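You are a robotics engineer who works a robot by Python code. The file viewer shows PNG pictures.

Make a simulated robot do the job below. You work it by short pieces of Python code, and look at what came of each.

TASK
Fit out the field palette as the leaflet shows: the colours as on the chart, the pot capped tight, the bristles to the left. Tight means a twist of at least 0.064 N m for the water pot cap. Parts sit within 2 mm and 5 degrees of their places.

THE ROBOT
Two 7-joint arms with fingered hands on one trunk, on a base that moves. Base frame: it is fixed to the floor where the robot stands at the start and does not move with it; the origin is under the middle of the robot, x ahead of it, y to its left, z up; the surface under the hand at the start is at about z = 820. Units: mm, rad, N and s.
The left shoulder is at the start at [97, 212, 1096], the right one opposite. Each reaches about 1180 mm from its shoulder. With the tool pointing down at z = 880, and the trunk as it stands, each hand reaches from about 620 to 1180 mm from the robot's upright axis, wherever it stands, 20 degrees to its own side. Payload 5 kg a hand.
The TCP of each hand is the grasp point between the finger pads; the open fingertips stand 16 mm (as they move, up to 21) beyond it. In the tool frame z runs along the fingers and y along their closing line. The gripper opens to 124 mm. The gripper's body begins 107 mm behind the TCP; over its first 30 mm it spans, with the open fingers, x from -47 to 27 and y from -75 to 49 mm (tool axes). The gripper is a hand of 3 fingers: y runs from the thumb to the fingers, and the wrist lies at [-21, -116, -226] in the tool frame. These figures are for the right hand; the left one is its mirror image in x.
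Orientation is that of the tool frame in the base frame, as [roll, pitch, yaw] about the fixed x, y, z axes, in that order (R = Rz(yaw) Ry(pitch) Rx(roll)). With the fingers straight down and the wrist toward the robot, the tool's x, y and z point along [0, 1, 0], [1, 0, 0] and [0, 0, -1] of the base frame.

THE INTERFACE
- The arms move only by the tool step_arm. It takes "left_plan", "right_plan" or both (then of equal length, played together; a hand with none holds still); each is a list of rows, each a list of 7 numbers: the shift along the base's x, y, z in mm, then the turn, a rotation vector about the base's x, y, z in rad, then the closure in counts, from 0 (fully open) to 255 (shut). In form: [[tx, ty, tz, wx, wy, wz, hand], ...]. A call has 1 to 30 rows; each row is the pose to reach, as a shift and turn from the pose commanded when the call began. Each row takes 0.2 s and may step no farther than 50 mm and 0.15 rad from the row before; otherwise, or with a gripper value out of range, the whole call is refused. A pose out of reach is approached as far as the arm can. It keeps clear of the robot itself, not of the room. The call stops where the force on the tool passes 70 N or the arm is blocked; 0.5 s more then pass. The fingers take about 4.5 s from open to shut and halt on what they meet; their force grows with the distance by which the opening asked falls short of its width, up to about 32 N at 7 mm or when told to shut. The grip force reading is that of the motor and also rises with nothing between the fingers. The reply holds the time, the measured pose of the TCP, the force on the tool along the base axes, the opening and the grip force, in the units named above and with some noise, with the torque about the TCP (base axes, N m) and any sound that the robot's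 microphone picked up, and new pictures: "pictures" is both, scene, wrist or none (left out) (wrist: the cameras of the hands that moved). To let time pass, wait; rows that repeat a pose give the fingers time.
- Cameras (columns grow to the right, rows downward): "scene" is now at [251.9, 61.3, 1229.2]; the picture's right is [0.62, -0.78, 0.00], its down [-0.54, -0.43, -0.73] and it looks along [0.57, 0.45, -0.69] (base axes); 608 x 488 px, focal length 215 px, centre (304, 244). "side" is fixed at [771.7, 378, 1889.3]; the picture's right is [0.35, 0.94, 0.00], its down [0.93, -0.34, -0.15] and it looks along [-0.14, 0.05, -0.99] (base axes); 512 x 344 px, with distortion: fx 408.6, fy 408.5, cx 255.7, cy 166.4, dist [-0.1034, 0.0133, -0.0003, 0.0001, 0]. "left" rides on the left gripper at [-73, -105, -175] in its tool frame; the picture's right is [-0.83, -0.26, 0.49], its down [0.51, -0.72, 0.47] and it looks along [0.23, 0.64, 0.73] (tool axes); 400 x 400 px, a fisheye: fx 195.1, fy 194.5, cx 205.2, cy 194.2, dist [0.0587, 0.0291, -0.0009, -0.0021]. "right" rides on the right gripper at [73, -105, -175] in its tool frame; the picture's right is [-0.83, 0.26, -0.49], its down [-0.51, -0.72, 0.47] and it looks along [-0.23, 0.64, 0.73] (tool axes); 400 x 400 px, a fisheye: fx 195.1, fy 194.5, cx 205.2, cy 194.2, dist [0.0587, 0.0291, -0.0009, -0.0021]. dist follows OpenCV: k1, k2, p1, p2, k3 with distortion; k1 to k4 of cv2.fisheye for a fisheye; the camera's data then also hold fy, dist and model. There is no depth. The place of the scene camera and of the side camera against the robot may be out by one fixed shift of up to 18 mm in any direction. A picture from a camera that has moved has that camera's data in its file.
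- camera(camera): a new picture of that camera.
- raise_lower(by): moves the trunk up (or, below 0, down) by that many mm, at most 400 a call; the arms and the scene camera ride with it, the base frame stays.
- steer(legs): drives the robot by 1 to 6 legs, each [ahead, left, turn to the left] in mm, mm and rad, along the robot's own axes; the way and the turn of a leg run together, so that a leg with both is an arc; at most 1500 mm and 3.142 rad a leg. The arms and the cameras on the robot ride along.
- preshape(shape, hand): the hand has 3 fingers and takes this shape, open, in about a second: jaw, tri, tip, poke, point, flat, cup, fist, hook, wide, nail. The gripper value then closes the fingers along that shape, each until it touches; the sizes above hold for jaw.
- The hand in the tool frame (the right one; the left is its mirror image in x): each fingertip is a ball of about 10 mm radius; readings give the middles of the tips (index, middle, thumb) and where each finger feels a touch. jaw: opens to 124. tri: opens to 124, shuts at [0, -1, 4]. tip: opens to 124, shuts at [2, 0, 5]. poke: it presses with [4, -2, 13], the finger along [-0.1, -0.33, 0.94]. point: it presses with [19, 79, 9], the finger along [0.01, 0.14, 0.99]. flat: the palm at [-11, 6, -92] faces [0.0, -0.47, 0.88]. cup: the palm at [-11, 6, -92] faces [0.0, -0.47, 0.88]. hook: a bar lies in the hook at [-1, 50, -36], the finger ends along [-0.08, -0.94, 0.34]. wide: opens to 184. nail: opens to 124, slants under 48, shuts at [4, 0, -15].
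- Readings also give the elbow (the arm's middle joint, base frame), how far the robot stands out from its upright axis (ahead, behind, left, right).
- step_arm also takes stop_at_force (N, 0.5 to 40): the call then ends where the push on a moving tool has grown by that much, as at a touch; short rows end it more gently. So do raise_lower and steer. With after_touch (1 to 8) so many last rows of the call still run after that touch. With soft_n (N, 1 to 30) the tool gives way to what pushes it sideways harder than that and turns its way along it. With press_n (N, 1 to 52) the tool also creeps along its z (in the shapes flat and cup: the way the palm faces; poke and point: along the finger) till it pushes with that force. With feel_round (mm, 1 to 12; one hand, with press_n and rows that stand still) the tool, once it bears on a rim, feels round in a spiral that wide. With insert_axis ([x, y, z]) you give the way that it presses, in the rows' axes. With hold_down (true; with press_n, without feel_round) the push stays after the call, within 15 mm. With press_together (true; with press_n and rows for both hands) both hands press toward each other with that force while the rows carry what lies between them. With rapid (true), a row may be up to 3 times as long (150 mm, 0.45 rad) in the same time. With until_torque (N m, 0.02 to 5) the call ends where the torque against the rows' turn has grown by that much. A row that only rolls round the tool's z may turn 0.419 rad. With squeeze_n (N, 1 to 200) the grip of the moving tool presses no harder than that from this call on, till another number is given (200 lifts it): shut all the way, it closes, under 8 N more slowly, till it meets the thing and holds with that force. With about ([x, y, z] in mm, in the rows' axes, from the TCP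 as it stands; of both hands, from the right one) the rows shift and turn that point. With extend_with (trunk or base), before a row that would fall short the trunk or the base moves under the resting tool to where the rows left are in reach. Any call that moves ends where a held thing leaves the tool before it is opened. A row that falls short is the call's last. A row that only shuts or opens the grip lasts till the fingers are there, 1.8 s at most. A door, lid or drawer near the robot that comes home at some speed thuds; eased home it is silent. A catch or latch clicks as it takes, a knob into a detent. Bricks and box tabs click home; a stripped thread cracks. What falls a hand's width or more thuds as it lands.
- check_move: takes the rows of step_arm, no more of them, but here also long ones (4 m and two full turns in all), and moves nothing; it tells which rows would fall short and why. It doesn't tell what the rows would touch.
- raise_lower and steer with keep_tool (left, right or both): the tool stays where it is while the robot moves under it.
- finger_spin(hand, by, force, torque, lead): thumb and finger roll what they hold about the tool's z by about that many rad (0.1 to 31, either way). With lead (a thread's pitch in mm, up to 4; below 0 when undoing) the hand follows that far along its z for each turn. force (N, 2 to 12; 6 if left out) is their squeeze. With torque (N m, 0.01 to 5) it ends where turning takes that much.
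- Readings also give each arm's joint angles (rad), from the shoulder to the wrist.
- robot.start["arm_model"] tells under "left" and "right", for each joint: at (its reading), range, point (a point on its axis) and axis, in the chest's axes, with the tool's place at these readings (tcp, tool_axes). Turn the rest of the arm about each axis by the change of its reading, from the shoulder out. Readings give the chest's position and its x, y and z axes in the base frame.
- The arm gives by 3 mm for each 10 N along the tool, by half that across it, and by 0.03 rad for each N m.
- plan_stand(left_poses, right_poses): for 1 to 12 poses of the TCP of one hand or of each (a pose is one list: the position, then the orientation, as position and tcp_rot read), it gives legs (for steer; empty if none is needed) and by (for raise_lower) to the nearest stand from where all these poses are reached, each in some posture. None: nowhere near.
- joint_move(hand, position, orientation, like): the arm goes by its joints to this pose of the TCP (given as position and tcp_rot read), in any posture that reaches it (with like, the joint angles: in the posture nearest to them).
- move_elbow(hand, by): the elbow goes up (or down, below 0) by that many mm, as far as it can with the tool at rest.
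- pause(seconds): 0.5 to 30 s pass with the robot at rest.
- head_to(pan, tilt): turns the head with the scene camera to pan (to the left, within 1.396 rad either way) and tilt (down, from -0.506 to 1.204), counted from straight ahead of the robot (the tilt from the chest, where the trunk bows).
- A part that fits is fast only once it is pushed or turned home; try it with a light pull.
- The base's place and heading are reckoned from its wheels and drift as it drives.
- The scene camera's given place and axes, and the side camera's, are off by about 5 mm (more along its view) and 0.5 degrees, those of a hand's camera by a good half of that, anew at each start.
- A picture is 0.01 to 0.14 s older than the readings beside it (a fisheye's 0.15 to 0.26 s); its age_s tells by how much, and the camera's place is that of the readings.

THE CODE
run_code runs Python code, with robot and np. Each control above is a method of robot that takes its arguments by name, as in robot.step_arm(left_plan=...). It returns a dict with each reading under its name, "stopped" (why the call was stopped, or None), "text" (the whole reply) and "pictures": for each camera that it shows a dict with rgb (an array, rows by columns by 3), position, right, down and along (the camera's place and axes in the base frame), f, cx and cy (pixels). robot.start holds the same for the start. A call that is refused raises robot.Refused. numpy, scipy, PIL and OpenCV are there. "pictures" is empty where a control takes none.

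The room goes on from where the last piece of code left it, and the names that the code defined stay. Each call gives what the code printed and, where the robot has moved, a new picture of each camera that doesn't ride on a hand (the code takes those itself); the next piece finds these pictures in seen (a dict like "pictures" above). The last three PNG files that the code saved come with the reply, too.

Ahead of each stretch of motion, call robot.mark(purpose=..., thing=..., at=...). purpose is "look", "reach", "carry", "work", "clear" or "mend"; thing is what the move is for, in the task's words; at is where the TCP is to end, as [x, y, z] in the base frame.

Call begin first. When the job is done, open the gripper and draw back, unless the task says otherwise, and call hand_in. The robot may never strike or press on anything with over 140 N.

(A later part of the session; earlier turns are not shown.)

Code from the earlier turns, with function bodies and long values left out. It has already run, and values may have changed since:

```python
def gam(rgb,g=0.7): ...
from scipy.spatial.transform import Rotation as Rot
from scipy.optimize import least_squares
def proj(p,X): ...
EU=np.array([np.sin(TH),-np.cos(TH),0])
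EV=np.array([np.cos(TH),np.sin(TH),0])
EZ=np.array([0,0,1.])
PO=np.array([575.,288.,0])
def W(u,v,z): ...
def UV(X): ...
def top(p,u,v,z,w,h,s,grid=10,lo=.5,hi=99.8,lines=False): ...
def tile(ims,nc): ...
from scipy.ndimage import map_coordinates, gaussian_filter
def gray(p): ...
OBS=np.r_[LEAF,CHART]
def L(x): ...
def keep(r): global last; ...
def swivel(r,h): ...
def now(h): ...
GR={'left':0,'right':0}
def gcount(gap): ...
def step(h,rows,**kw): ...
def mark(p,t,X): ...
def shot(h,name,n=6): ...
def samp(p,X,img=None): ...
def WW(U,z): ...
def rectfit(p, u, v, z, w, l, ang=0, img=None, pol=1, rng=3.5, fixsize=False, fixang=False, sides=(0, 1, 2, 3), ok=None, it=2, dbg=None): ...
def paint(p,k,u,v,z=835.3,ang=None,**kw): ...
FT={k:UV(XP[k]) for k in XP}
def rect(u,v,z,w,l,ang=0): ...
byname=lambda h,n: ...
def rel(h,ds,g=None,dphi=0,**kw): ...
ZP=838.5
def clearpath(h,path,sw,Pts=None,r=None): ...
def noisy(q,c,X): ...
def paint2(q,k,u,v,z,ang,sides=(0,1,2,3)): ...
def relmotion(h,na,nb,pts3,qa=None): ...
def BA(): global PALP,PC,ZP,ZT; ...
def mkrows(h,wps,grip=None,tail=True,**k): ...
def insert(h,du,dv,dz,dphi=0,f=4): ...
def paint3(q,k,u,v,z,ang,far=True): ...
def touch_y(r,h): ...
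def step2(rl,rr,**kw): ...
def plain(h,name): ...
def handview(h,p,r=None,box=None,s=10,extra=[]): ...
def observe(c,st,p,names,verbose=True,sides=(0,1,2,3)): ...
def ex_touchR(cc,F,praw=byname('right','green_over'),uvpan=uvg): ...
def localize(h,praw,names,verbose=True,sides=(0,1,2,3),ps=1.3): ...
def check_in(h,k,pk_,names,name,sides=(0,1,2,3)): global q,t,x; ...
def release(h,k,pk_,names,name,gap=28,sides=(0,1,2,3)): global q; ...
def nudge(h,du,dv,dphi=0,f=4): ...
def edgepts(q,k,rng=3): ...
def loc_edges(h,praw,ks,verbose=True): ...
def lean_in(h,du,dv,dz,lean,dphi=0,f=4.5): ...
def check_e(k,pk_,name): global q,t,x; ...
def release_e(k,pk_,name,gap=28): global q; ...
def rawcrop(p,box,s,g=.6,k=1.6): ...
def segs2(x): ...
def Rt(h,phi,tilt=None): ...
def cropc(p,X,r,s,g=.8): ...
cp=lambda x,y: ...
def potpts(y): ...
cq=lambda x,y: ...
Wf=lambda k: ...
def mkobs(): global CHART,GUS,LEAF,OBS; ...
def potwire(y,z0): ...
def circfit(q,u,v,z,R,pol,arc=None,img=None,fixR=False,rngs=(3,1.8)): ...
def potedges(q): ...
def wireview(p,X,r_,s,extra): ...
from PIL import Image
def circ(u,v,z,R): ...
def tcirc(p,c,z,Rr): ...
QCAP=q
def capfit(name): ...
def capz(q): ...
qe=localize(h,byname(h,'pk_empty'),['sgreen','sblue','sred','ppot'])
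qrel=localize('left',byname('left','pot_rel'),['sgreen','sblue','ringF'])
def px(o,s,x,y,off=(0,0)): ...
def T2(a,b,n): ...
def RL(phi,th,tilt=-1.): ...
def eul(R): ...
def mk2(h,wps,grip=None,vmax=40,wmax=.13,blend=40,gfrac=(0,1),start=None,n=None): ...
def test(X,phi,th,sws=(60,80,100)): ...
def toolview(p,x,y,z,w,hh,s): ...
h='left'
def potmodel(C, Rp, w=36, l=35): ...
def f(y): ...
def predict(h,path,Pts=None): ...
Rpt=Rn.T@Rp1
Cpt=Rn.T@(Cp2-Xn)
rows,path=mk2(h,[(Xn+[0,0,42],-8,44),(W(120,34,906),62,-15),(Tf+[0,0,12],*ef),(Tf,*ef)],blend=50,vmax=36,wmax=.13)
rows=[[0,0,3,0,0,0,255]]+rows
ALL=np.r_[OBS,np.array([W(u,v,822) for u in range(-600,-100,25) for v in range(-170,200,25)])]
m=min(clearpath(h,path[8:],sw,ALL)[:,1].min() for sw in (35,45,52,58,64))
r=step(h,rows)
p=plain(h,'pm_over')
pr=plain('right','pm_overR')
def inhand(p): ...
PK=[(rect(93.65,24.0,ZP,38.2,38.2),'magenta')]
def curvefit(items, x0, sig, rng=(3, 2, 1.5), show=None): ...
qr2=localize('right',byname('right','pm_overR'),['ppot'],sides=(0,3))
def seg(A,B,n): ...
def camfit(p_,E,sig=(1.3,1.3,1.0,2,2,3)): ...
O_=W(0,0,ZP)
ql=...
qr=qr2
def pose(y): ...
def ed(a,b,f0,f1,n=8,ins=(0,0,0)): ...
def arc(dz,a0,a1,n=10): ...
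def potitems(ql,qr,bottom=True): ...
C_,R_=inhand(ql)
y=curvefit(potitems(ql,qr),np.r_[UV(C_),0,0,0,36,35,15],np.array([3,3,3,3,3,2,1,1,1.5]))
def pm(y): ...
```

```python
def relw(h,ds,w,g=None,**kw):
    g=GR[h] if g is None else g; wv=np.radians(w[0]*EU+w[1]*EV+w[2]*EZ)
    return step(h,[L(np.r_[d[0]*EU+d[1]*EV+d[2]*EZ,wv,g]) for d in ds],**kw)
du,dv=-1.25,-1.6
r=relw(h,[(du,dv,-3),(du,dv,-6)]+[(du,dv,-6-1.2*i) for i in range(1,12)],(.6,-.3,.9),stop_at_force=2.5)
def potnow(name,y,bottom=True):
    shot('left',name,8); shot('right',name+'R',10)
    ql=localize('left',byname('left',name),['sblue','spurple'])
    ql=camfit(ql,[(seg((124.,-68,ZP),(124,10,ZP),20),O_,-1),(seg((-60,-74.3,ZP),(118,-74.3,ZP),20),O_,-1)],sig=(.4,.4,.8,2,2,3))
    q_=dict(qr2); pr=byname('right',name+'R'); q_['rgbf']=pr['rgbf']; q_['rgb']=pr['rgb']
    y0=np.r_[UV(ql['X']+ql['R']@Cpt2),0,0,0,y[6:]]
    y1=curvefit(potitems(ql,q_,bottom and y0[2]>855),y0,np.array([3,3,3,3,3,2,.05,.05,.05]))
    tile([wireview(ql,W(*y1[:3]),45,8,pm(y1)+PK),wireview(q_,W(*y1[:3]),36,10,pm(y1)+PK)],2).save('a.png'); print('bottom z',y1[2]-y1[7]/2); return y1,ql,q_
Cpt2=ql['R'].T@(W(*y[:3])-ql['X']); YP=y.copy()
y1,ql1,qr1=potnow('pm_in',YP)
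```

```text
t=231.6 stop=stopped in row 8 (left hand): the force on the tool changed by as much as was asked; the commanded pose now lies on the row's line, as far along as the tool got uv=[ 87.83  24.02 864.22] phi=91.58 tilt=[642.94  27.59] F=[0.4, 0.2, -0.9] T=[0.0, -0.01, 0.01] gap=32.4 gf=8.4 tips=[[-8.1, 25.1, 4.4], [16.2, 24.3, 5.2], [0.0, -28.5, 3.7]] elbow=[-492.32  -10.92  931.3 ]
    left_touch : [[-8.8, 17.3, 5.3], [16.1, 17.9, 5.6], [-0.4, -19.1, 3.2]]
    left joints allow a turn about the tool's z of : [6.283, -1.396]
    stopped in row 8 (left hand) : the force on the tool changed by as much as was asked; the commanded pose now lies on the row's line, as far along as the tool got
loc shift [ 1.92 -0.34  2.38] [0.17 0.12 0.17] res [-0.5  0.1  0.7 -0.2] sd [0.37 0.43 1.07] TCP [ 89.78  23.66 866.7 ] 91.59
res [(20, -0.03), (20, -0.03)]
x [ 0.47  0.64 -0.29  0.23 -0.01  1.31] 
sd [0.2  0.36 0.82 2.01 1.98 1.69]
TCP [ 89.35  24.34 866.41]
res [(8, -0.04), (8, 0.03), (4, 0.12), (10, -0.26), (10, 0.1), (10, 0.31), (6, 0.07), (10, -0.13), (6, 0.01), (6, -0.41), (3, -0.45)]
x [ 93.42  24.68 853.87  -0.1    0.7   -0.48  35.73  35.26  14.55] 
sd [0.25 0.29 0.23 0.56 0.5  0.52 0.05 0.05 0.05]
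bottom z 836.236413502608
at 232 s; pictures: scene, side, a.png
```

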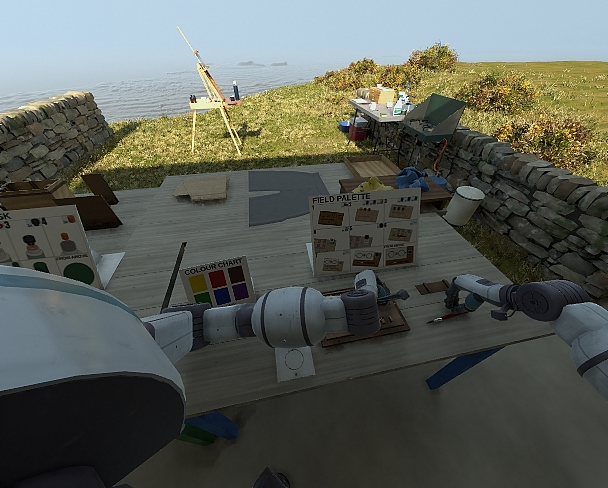

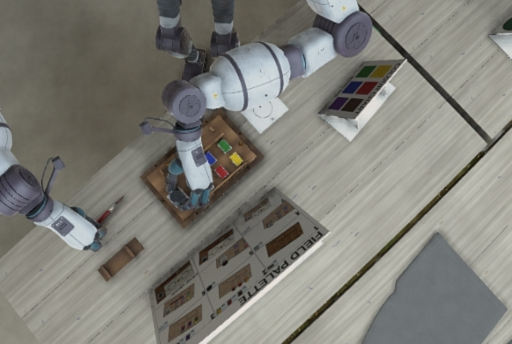

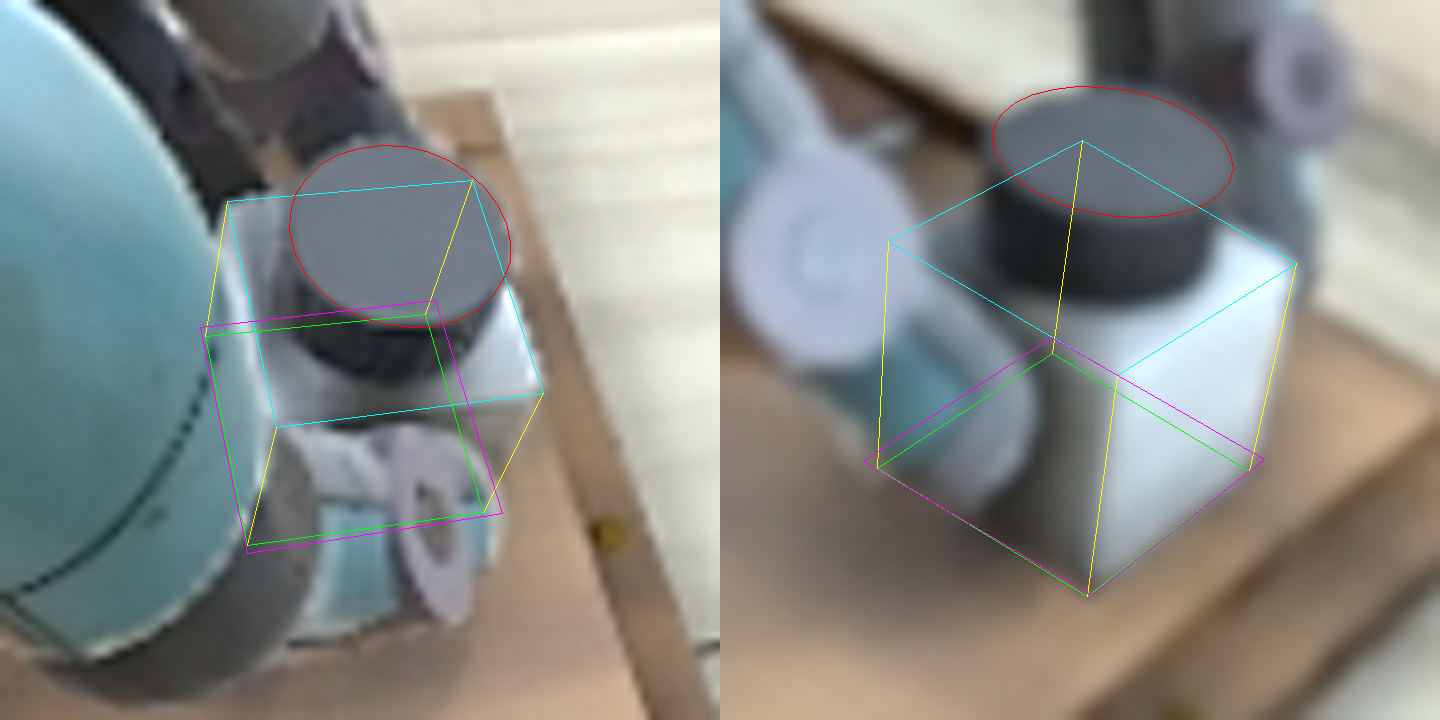

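```python
r=rel(h,[(.3,-.3,-1.1*i) for i in range(1,7)],stop_at_force=4)
y1,ql1,qr1=potnow('pm_in2',YP); print('cap top',y1[2]+y1[7]/2+y1[8])
```

```text
t=233.8 stop=stopped in row 4 (left hand): the force on the tool changed by as much as was asked; the commanded pose now lies on the row's line, as far along as the tool got uv=[ 87.85  23.81 863.86] phi=91.56 tilt=[643.07  28.3 ] F=[0.9, -0.2, 0.3] T=[0.02, -0.02, -0.02] gap=32.4 gf=9.0 tips=[[-8.1, 25.1, 4.4], [14.6, 25.1, 5.1], [0.0, -28.5, 3.7]] elbow=[-492.32  -10.92  931.3 ]
    left_touch : [[-7.6, 16.8, 5.0], [17.7, 19.2, 7.3], [0.6, -19.4, 4.0]]
    left joints allow a turn about the tool's z of : [6.283, -1.396]
    stopped in row 4 (left hand) : the force on the tool changed by as much as was asked; the commanded pose now lies on the row's line, as far along as the tool got
loc shift [ 1.78  0.38 -0.18] [-0.4  -0.18  0.9 ] res [ 0.1  2.4 -0.1 -3.4] sd [0.53 0.33 0.77] TCP [ 89.63  24.18 863.67] 91.61
res [(20, 0.02), (20, 0.01)]
x [ 0.27 -0.21  0.55 -0.34  0.12  2.31] 
sd [0.21 0.32 0.81 2.02 1.99 1.83]
TCP [ 89.92  24.35 864.22]
res [(8, -0.01), (8, -0.11), (4, -0.13), (10, -0.14), (10, 0.28), (10, 0.32), (6, 0.26), (10, -0.28), (6, -0.09), (6, -0.14), (3, -0.0)]
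x [ 93.66  23.89 853.77   0.39  -0.18  -0.69  35.73  35.26  14.55] 
sd [0.24 0.28 0.23 0.52 0.49 0.53 0.05 0.05 0.05]
bottom z 836.1430811133425
cap top 885.954386216461
at 234 s; pictures: scene, side, a.png
```

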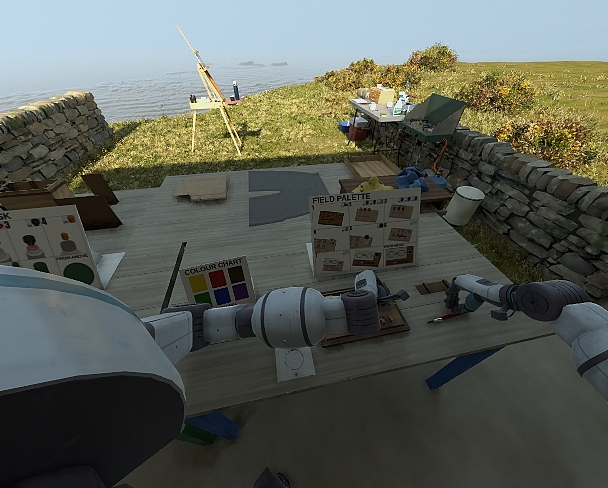

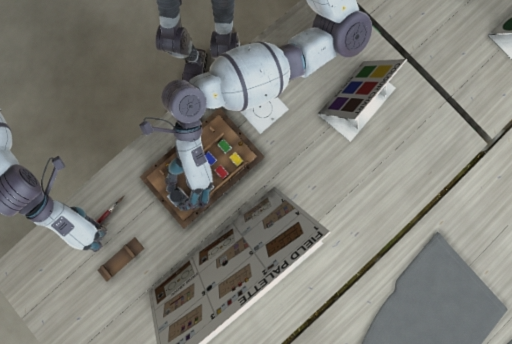

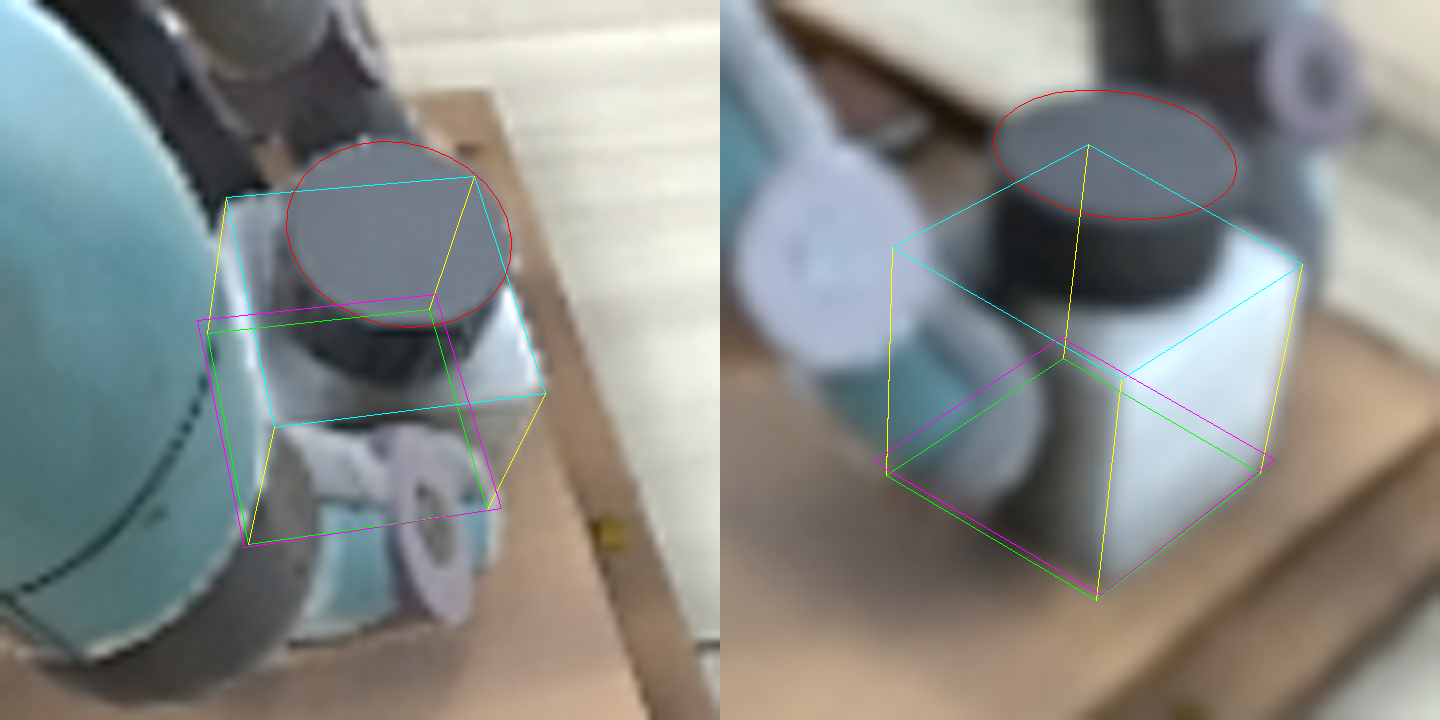

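```python
r=rel(h,[(0,0,0)],g=gcount(48))
Cs=Cpt2.copy(); Cpt2=Cs+ql1['R'].T@np.array([0,0,-3.5])
y1,ql1,qr1=potnow('pm_rel',YP); print('cap top',y1[2]+y1[7]/2+y1[8])
```

```text
t=235.6 stop=None uv=[ 87.86  23.74 863.69] phi=91.60 tilt=[643.08  27.54] F=[1.1, -0.1, 0.2] T=[-0.03, -0.01, -0.01] gap=50.1 gf=0.0 tips=[[-9.4, 33.5, 4.9], [15.1, 35.7, 4.4], [-0.4, -34.7, 3.5]] elbow=[-492.32  -10.92  931.3 ]
    left_mean force : [0.11, 0.04, 0.64]
    right_mean force : [0.16, 0.06, -0.1]
    left joints allow a turn about the tool's z of : [6.283, -1.396]
loc shift [ 2.08 -0.45  3.82] [-0.07  0.03  0.95] res [-0.6  1.8  0.6 -2.8] sd [0.48 0.44 1.13] TCP [ 89.95  23.29 867.51] 91.65
res [(20, -0.04), (20, -0.03)]
x [ 0.27  1.2  -0.46  0.32 -0.02  0.69] 
sd [0.21 0.4  0.92 2.03 1.98 1.72]
TCP [ 88.93  23.99 867.05]
res [(8, -0.14), (8, 0.09), (4, 0.06), (10, -0.34), (10, -0.09), (10, 0.34), (6, 0.0), (10, -0.13), (6, 0.13), (6, -0.69), (3, -0.36)]
x [ 93.45  25.06 849.3    0.58   1.21  -1.34  35.73  35.26  14.54] 
sd [0.26 0.32 0.25 0.6  0.53 0.55 0.05 0.05 0.05]
bottom z 831.666993237961
cap top 881.4643553687476
at 236 s; pictures: scene, side, a.png
```

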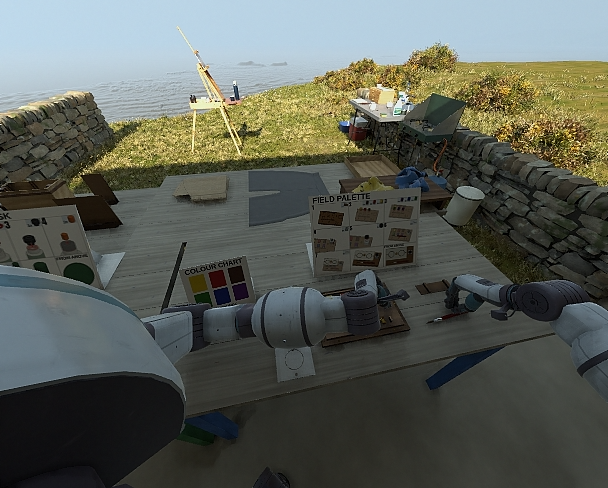

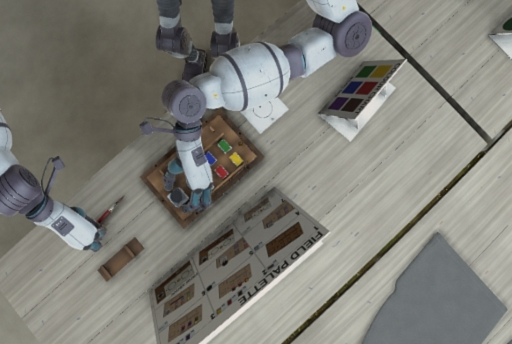

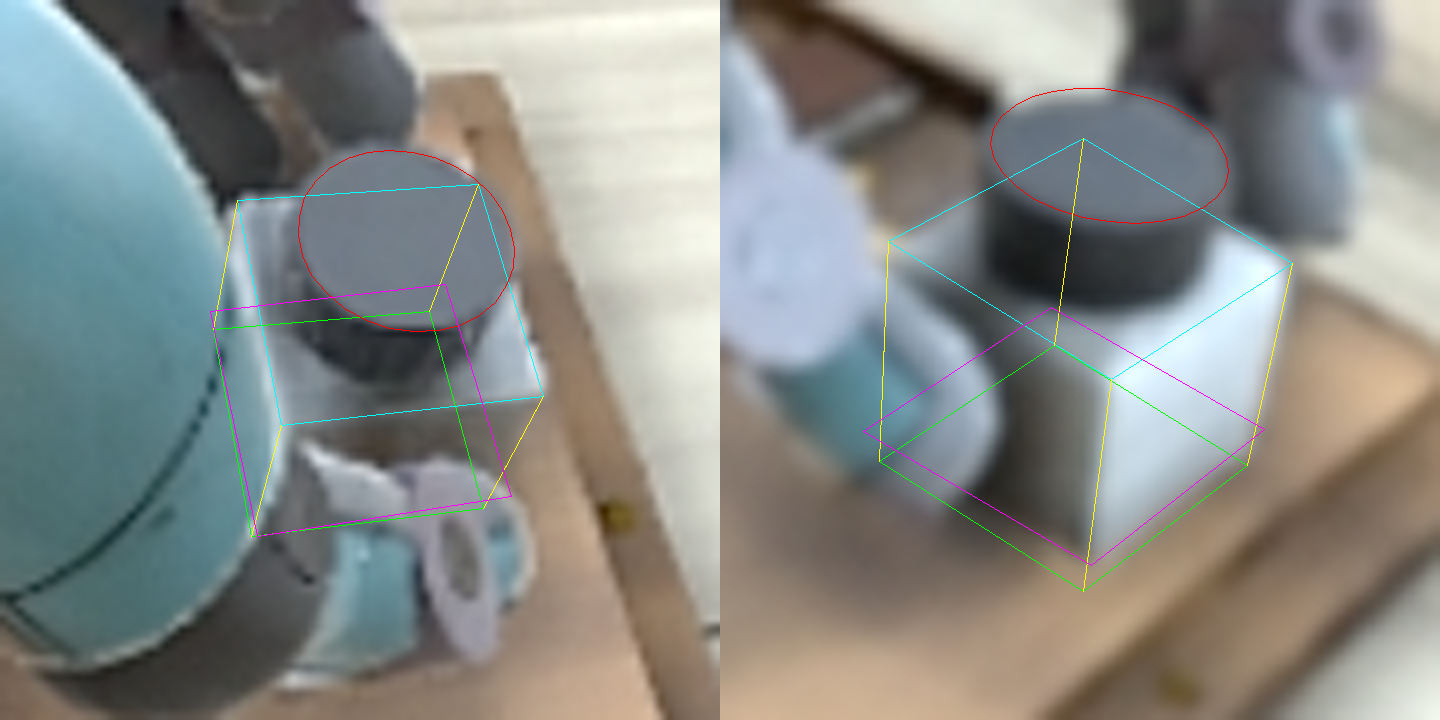

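```python
capc=W(93.7,24.6,883.0); Rg=RL(72,0); Tg=capc-Rg@np.array([3.3,.6,0])-0.8*EU
mark('mend','water pot cap',Tg)
X0,_=now(h)
rows,path=mk2(h,[(X0+[0,0,21]+2*EU,89,-20),(Tg+[0,0,3],77,-3),(Tg,72,0)],gcount(40),gfrac=(.5,1),blend=30)
predict(h,path,ALL); t=robot.check_move(left_plan=rows)['text']; assert 'every row' in t
# fingertip clearance to the pot
def potdist(P_):
    d=UV(P_)-[93.6,24.6,849.5]; a=np.linalg.norm(np.maximum(np.abs(d)-[18,18,17.7],0)); b=np.hypot(max(np.hypot(*d[:2])-14.4,0),max(d[2]-32.3,0)); return min(a,b)
cl=[[round(potdist(X+R@np.array(t_))-r_,1) for t_,r_ in (([-8.5,gp/2+9.8,5],9.5),([15.5,gp/2+9.8,5],9.5),([0,-gp/2-11,3.7],11.5))] for (X,R),gp in zip(path,[124*(1-r_[6]/255) for r_ in rows])]
print(cl); assert np.min(cl)>0.8
r=step(h,rows); print(r['left_joint angles'])
shot('left','cv0',8); shot('right','cv0R',8); p=localize(h,byname(h,'cv0'),['sblue','sgreen']); pr=plain('right','cv0R')
print(circfit(p,93.7,24.6,881.8,14.35,-1,arc=range(-120,-20,5),fixR=True),UV(p['X']+p['R']@[3.3,.6,0]))
tile([handview(h,p,extra=[(circ(93.7,24.6,881.8,14.35),'red')],s=7),cropc(pr,W(93,24,868),35,10)],2).save('a.png')
```

```text
[[41. 41. 41. 41. 42. 43. 44. 46. 46. 46.]
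 [41. 41. 35. 24. 19. 15. 12. 13. 14. 14.]
 [60. 62. 69. 73. 71. 71. 71. 69. 69. 69.]]
[ 0.98  0.49 -0.94  1.97  0.15 -1.87  1.41]
[[np.float64(5.7), np.float64(5.4), np.float64(6.2)], [np.float64(6.1), np.float64(5.5), np.float64(6.3)], [np.float64(8.6), np.float64(5.6), np.float64(7.4)], [np.float64(9.6), np.float64(7.5), np.float64(10.1)], [np.float64(9.2), np.float64(8.8), np.float64(9.8)], [np.float64(8.8), np.float64(9.6), np.float64(9.0)], [np.float64(7.7), np.float64(9.3), np.float64(8.0)], [np.float64(4.9), np.float64(8.6), np.float64(6.9)], [np.float64(3.6), np.float64(7.9), np.float64(5.9)], [np.float64(3.5), np.float64(7.9), np.float64(5.9)]]
t=238.1 stop=None uv=[ 98.97  23.65 884.17] phi=72.08 tilt=[10.47 15.38] F=[0.0, -1.0, -0.4] T=[-0.02, -0.01, -0.03] gap=38.1 gf=0.0 tips=[[-8.1, 28.3, 4.7], [14.7, 29.7, 4.6], [0.5, -31.1, 4.6]] elbow=[-363.89   45.91  983.8 ]
    left joints allow a turn about the tool's z of : [4.712, -0.175]
[0.976, 0.485, -0.929, 1.962, 0.148, -1.868, 1.407]
loc shift [-0.81 -1.28  0.53] [0.01 0.08 0.76] res [-0.3 -0.8  0.2  1.3] sd [0.36 0.89 0.91] TCP [ 98.16  22.37 884.7 ] 72.12
(array([92.92, 23.51, 14.35]), 0.15378610281934435) [ 95.2   23.95 884.69]
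origin 54 59 scale 10
at 238 s; pictures: scene, side, a.png
```

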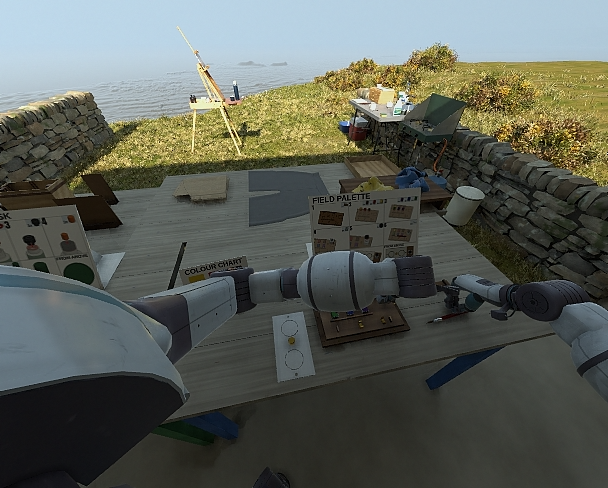

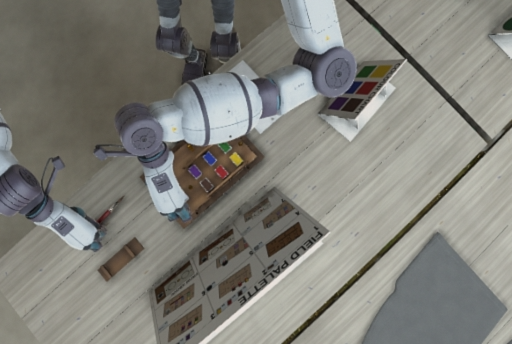

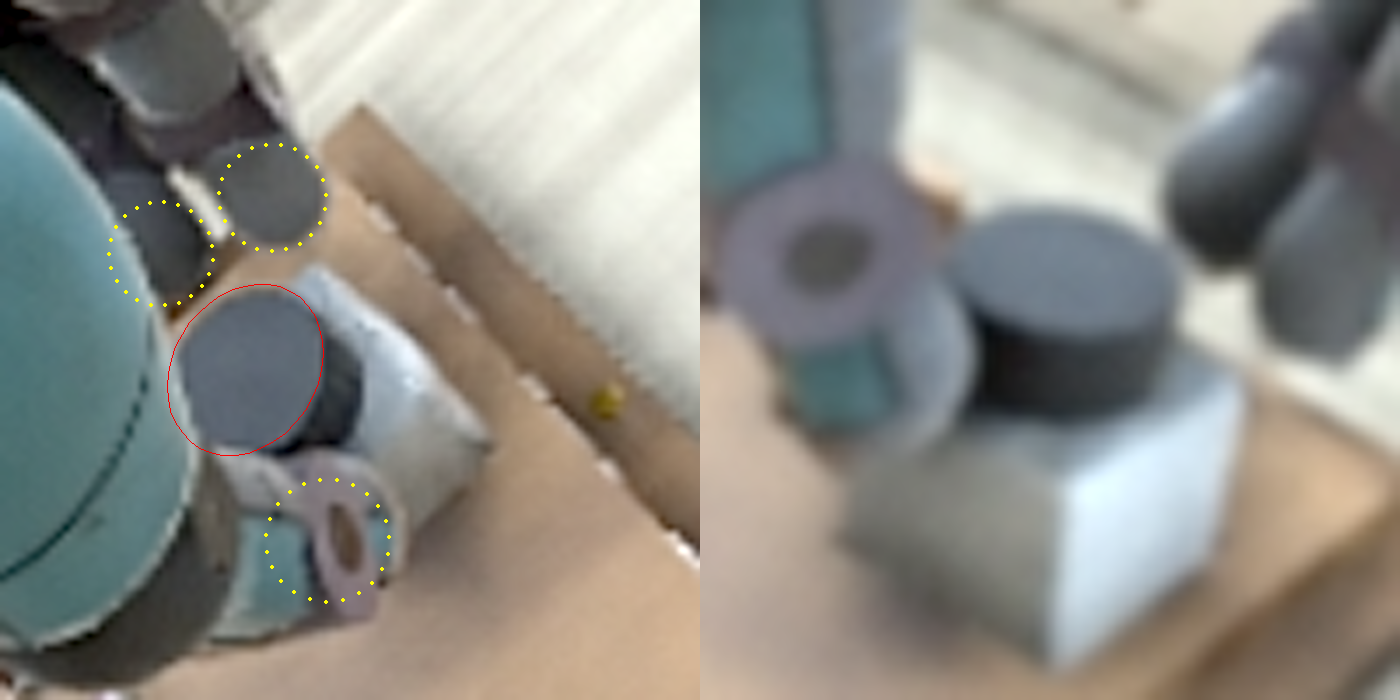

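```python
print(circfit(p,93.7,24.,881.8,14.35,1,arc=range(45,170,5),fixR=True))
r=rel(h,[(-1.3,-.1,-1.1),(-1.3,-.1,-1.1)],g=[GR[h],255],squeeze_n=10)
def twist(n=6):
    T=[];F=[];tc=[]
    for i in range(n):
        r=keep(robot.pause(seconds=.5)); T.append(r['left_torque']); F.append(r['left_mean force']); tc.append([t if t else [np.nan]*3 for t in r.get('left_touch',[None]*3)])
    T=np.array(T);F=np.mean(F,0); X,R=now('left'); d=W(93.7,24,X[2])-X; print('Tz',T[:,2],'mean',T.mean(0).round(3),'F',UV(PO+F),'about cap axis %.3f'%(T[:,2].mean()-np.cross(d/1000,F)[2]),'touch',np.mean(tc,0).round(1).tolist())
twist(3)
shot('left','cv1',8); shot('right','cv1R',8); p=localize(h,byname(h,'cv1'),['sblue','sgreen']); pr=plain('right','cv1R')
tile([handview(h,p,extra=[(circ(93.7,24.,881.8,14.35),'red')],s=7),cropc(pr,W(93,24,868),35,10)],2).save('a.png')
```

```text
(array([94.18, 23.54, 14.35]), 0.2242322932574652)
t=239.9 stop=None uv=[ 97.5   23.67 882.77] phi=72.22 tilt=[ 9.13 21.39] F=[2.8, 0.2, 2.0] T=[-0.01, -0.13, 0.0] gap=17.4 gf=9.7 tips=[[-9.5, 20.5, 7.0], [15.8, 19.7, 4.6], [-0.5, -21.3, 3.5]] elbow=[-366.63   44.96  986.2 ]
    left_touch : [[-9.3, 20.8, 17.2], [9.9, 14.3, 11.8], [0.7, -15.1, 2.6]]
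    left joints allow a turn about the tool's z of : [4.712, -0.175]
Tz [0.03 0.03 0.04] mean [-0.01 -0.15  0.03] F [0.8  2.18 1.79] about cap axis 0.041 touch [[-9.2, 21.0, 17.1], [10.5, 15.2, 12.0], [0.9, -15.1, 3.0]]
loc shift [-0.29 -0.95 -0.28] [-0.34 -0.09  0.79] res [-0.6 -0.7  0.7  1. ] sd [0.34 0.88 0.88] TCP [ 97.05  22.8  882.44] 72.23
origin 54 59 scale 10
at 241 s; pictures: scene, side, a.png
```

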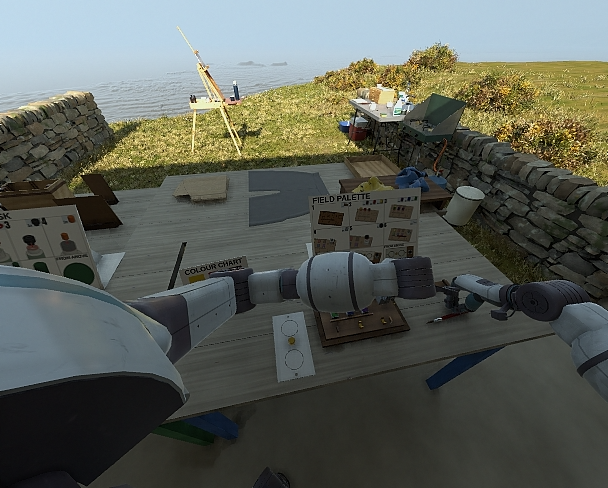

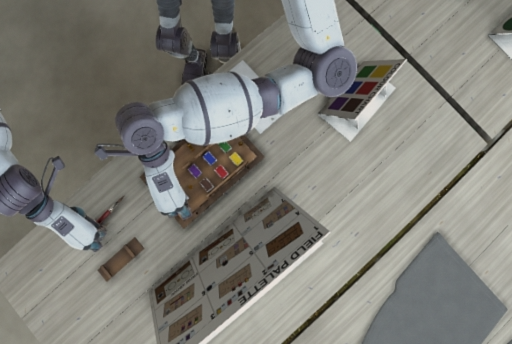

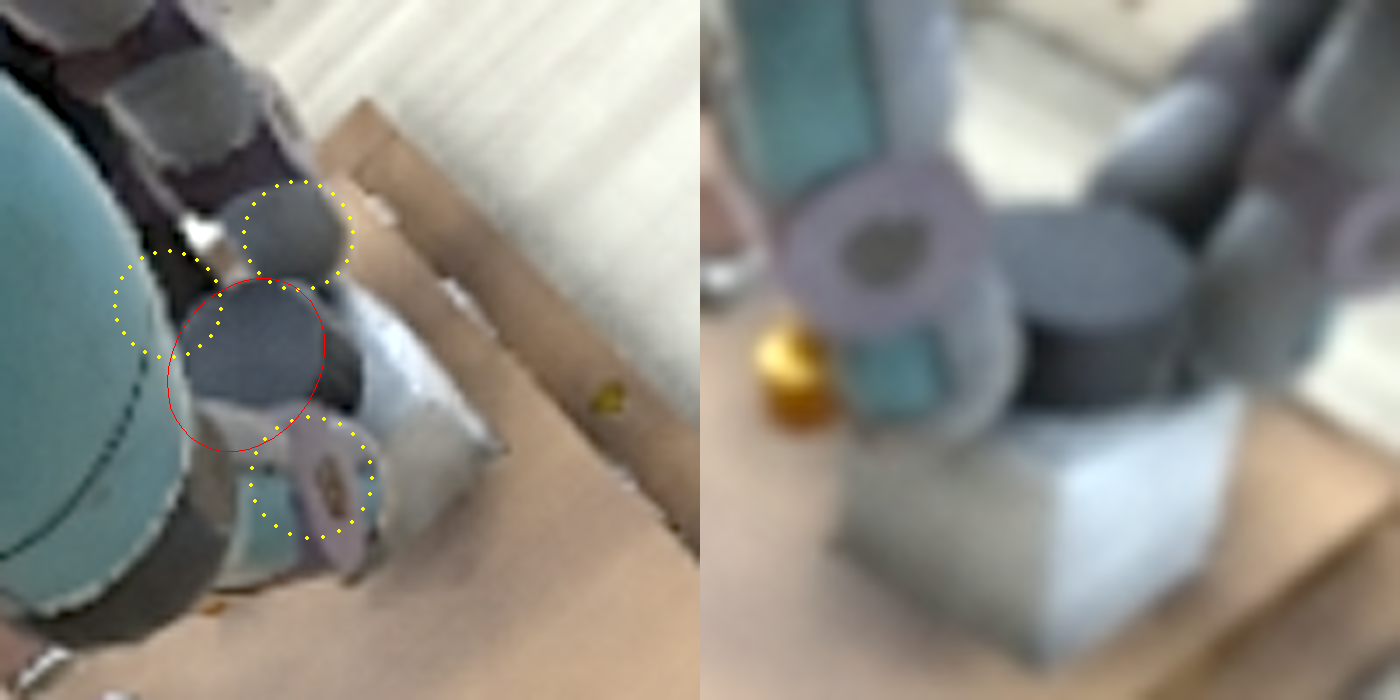

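```python
X,R=now(h); wv=R[:,0]*np.radians(-5.0); d=1.4*EZ-0.5*R[:,1]
g=gcount(29)
rows=[[0,0,0,0,0,0,g],L(np.r_[d,wv,g]),L(np.r_[d,wv,255])]
r=step(h,rows,squeeze_n=8)
twist(3)
shot('left','cv2',8); shot('right','cv2R',8); p=localize(h,byname(h,'cv2'),['sblue','sgreen']); pr=plain('right','cv2R')
tile([handview(h,p,extra=[(circ(93.7,24.,881.8,14.35),'red')],s=7),cropc(pr,W(93,24,868),35,10)],2).save('a.png')
```

```text
t=244.4 stop=None uv=[ 96.25  21.1  884.  ] phi=71.65 tilt=[37.25 93.86] F=[-0.7, 0.9, -0.5] T=[-0.01, 0.01, -0.02] gap=19.3 gf=8.2 tips=[[-9.4, 19.3, 4.2], [15.8, 19.7, 4.6], [0.4, -21.0, 3.7]] elbow=[-371.04   48.22  988.3 ]
    left_touch : [[-5.0, 13.2, 5.0], [11.1, 13.9, 3.5], [0.6, -14.2, 5.3]]
    left joints allow a turn about the tool's z of : [4.712, -0.175]
Tz [-0.03 -0.02  0.04] mean [-0.    0.03 -0.  ] F [-0.01 -0.72 -0.13] about cap axis -0.005 touch [[-5.0, 13.2, 4.9], [11.1, 14.0, 3.3], [0.9, -14.5, 4.8]]
loc shift [0.48 0.84 0.01] [-0.35 -0.18  0.48] res [-0.7 -1.3  0.7  1.2] sd [0.4  0.9  0.87] TCP [ 96.7   21.84 884.  ] 71.69
origin 54 59 scale 10
at 246 s; pictures: scene, side, a.png
```

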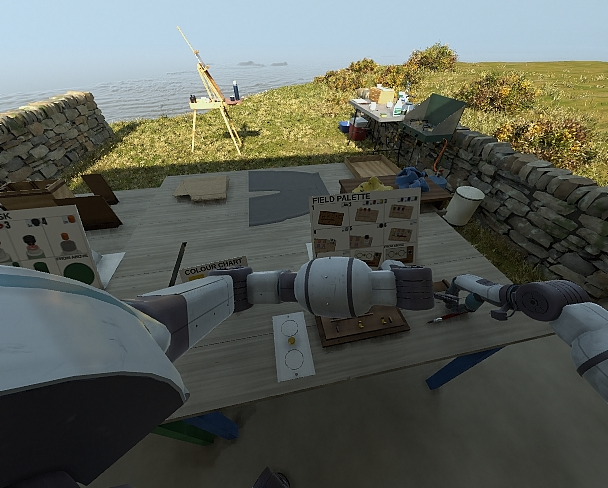

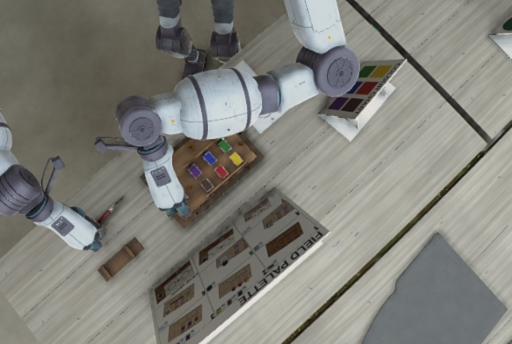

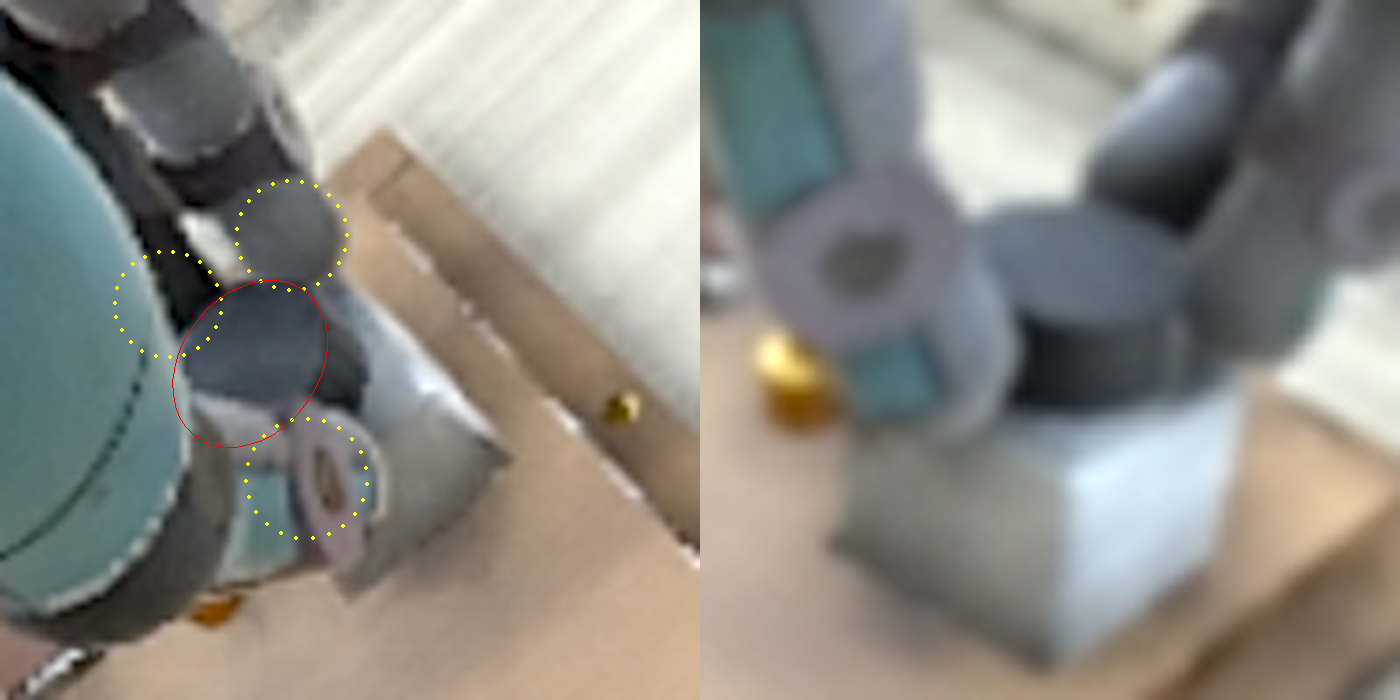

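```python
X,R=now(h); ab=R@np.array([3.1,.6,4.5])
mark('work','water pot cap',X)
rows=[L(np.r_[0,0,-min(.7,.25*i),0,0,-.02*i,255]) for i in range(1,17)]
r=step(h,rows,about=L(ab),until_torque=.085)
twist(5)
shot('left','cv3',8); shot('right','cv3R',8); p=localize(h,byname(h,'cv3'),['sblue','sgreen']); pr=plain('right','cv3R')
tile([handview(h,p,extra=[(circ(93.7,24.,881.8,14.35),'red')],s=7),cropc(pr,W(93,24,868),35,10)],2).save('a.png')
```

```text
t=249.1 stop=stopped in row 8 (left hand): the torque grew by the amount asked; the commanded pose is now the measured one uv=[ 96.07  23.03 883.81] phi=64.93 tilt=[46.65 94.49] F=[-1.1, -0.3, 0.6] T=[-0.05, -0.01, 0.11] gap=19.6 gf=8.0 tips=[[-9.4, 19.3, 4.2], [15.8, 19.7, 4.6], [-0.7, -22.1, 4.0]] elbow=[-384.47   59.62  994.3 ]
    left_touch : [[-5.1, 12.9, 4.0], [12.7, 13.0, 4.0], [1.7, -13.8, 4.5]]
    left joints allow a turn about the tool's z of : [4.712, -0.349]
    stopped in row 8 (left hand) : the torque grew by the amount asked; the commanded pose is now the measured one
Tz [0.1  0.1  0.08 0.11 0.14] mean [-0.    0.03  0.11] F [ 0.31 -1.35  0.43] about cap axis 0.103 touch [[-5.2, 13.0, 4.3], [11.9, 13.3, 4.9], [1.7, -13.9, 5.2]]
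loc shift [-0.06 -1.24 -0.31] [-0.32 -0.07  0.9 ] res [-0.4 -0.8  0.5  1.1] sd [0.39 0.85 0.88] TCP [ 96.16  21.6  883.52] 65.05
origin 54 59 scale 10
at 252 s; pictures: scene, side, a.png
```

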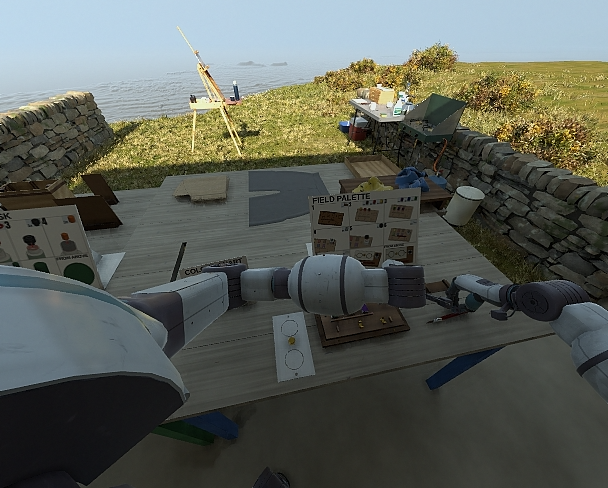

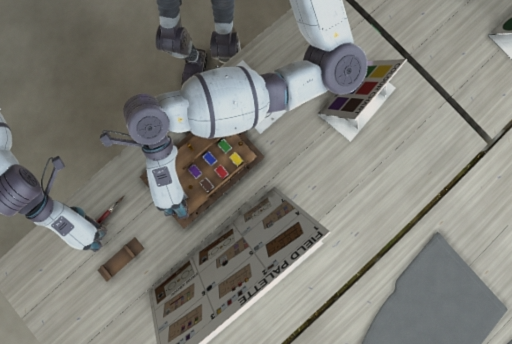

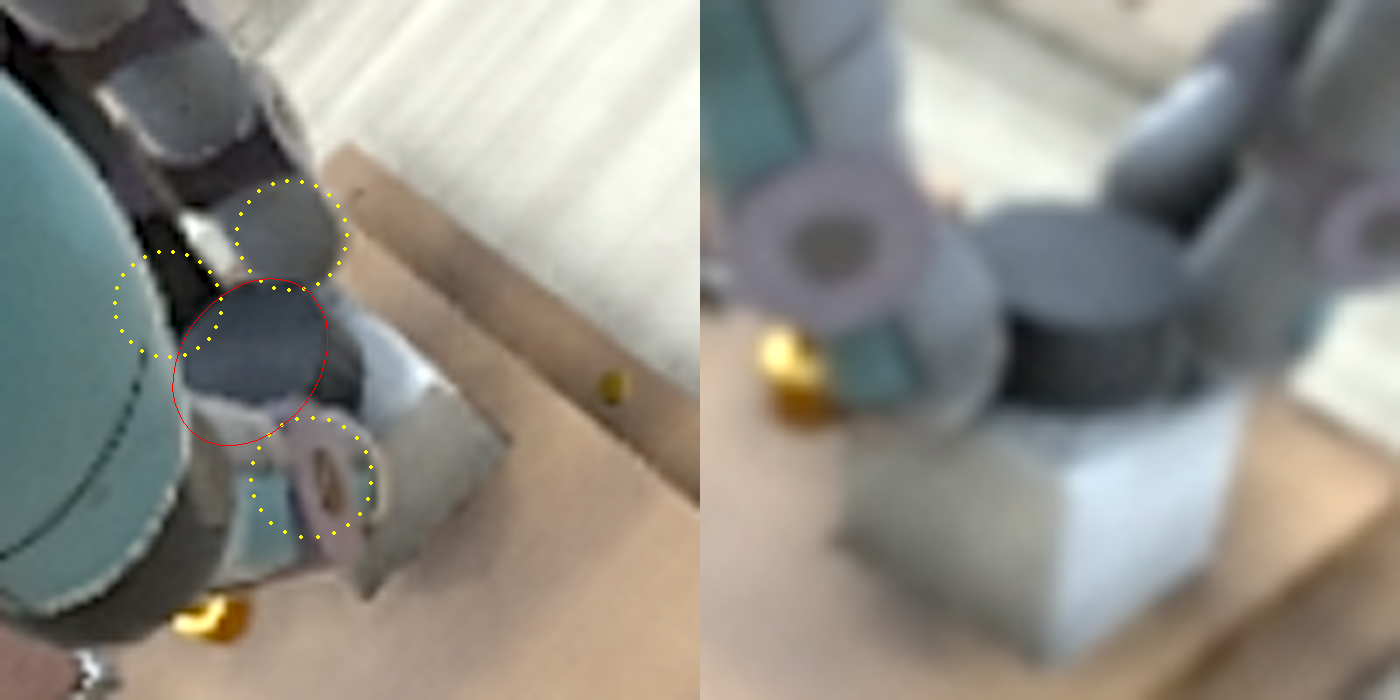

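```python
mark('clear','water pot cap',X)
X,R=now(h); ab=R@np.array([3.1,.6,4.5])
rows=[[0,0,0,0,0,.015,255],[0,0,0,0,0,.028,255],[0,0,0,0,0,.028,gcount(42)]]
r=step(h,rows,about=L(ab))
shot('left','cv4',8); shot('right','cv4R',10); p=localize(h,byname(h,'cv4'),['sblue','sgreen']); pr=plain('right','cv4R')
p=camfit(p,[(seg((124.,-68,ZP),(124,40,ZP),20),O_,-1),(seg((-60,-74.3,ZP),(118,-74.3,ZP),20),O_,-1)],sig=(.6,.6,.6,2,2,3))
qr=camfit(pr,[(seg((124.2,-68,ZP),(124.2,40,ZP),20),O_,-1),(seg((70,-74.5,ZP),(118,-74.5,ZP),20),O_,-1)],sig=(1.5,1.5,.6,2,2,3))
it=[(qr,ed((1,-1,-1),(1,-1,1),.3,.85,ins=(1,0,0)),-1),(qr,ed((1,1,-1),(1,1,1),.3,.85,ins=(1,0,0)),-1),(qr,arc(0,-110,0),-1),(qr,arc(-13.7,-100,0),1),(p,arc(0,-110,-10),-1),(p,arc(0,50,160),1),(p,arc(-13.7,-80,0),1),(p,ed((1,-1,1),(-1,-1,1),.05,.35,6,ins=(0,0,1)),-1),(p,ed((1,1,1),(-1,1,1),.05,.25,4,ins=(0,0,1)),-1)]
y=curvefit(it,np.r_[93.7,24,849.3,0,0,-1,YP[6:]],np.array([3,3,3,3,3,3,.05,.05,.05]))
tile([wireview(p,W(*y[:3]),40,9,pm(y)+PK),wireview(qr,W(*y[:3]),36,10,pm(y)+PK)],2).save('a.png')
top(p,93.7,24,867,60,60,12,grid=5).save('b.png')
```

```text
t=253.4 stop=None uv=[ 96.66  20.95 883.64] phi=66.50 tilt=[44.08 94.6 ] F=[-0.3, 0.5, -1.7] T=[0.02, 0.01, 0.01] gap=41.0 gf=0.1 tips=[[-8.5, 30.8, 5.9], [15.7, 29.5, 5.3], [0.4, -32.2, 2.9]] elbow=[-383.37   54.55  988.5 ]
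    left joints allow a turn about the tool's z of : [4.712, -0.349]
loc shift [-0.26  0.21  0.3 ] [-0.22 -0.09  0.47] res [-0.7 -0.7  0.6  0.8] sd [0.35 0.86 0.87] TCP [ 96.41  21.16 883.94] 66.53
res [(20, 0.01), (20, -0.01)]
x [ 0.92 -0.08  0.1  -0.33 -0.27  6.48] 
sd [0.2  0.19 0.61 2.02 2.02 1.99]
TCP [ 96.82  21.98 884.04]
res [(20, 0.0), (20, -0.0)]
x [ 1.33 -0.64 -0.03 -0.06 -0.3   0.99] 
sd [0.55 0.5  0.58 1.96 2.   2.53]
TCP [301.97 -54.36 850.82]
res [(8, 0.01), (8, -0.01), (10, 0.02), (10, -0.09), (10, 0.17), (10, -0.03), (10, -0.03), (3, -0.65), (3, 0.19)]
x [ 93.92  24.16 849.4    0.89   0.03  -2.4   35.73  35.26  14.56] 
sd [0.3  0.43 0.41 0.69 0.64 0.66 0.05 0.05 0.05]
at 253 s; pictures: scene, side, a.png, b.png
```

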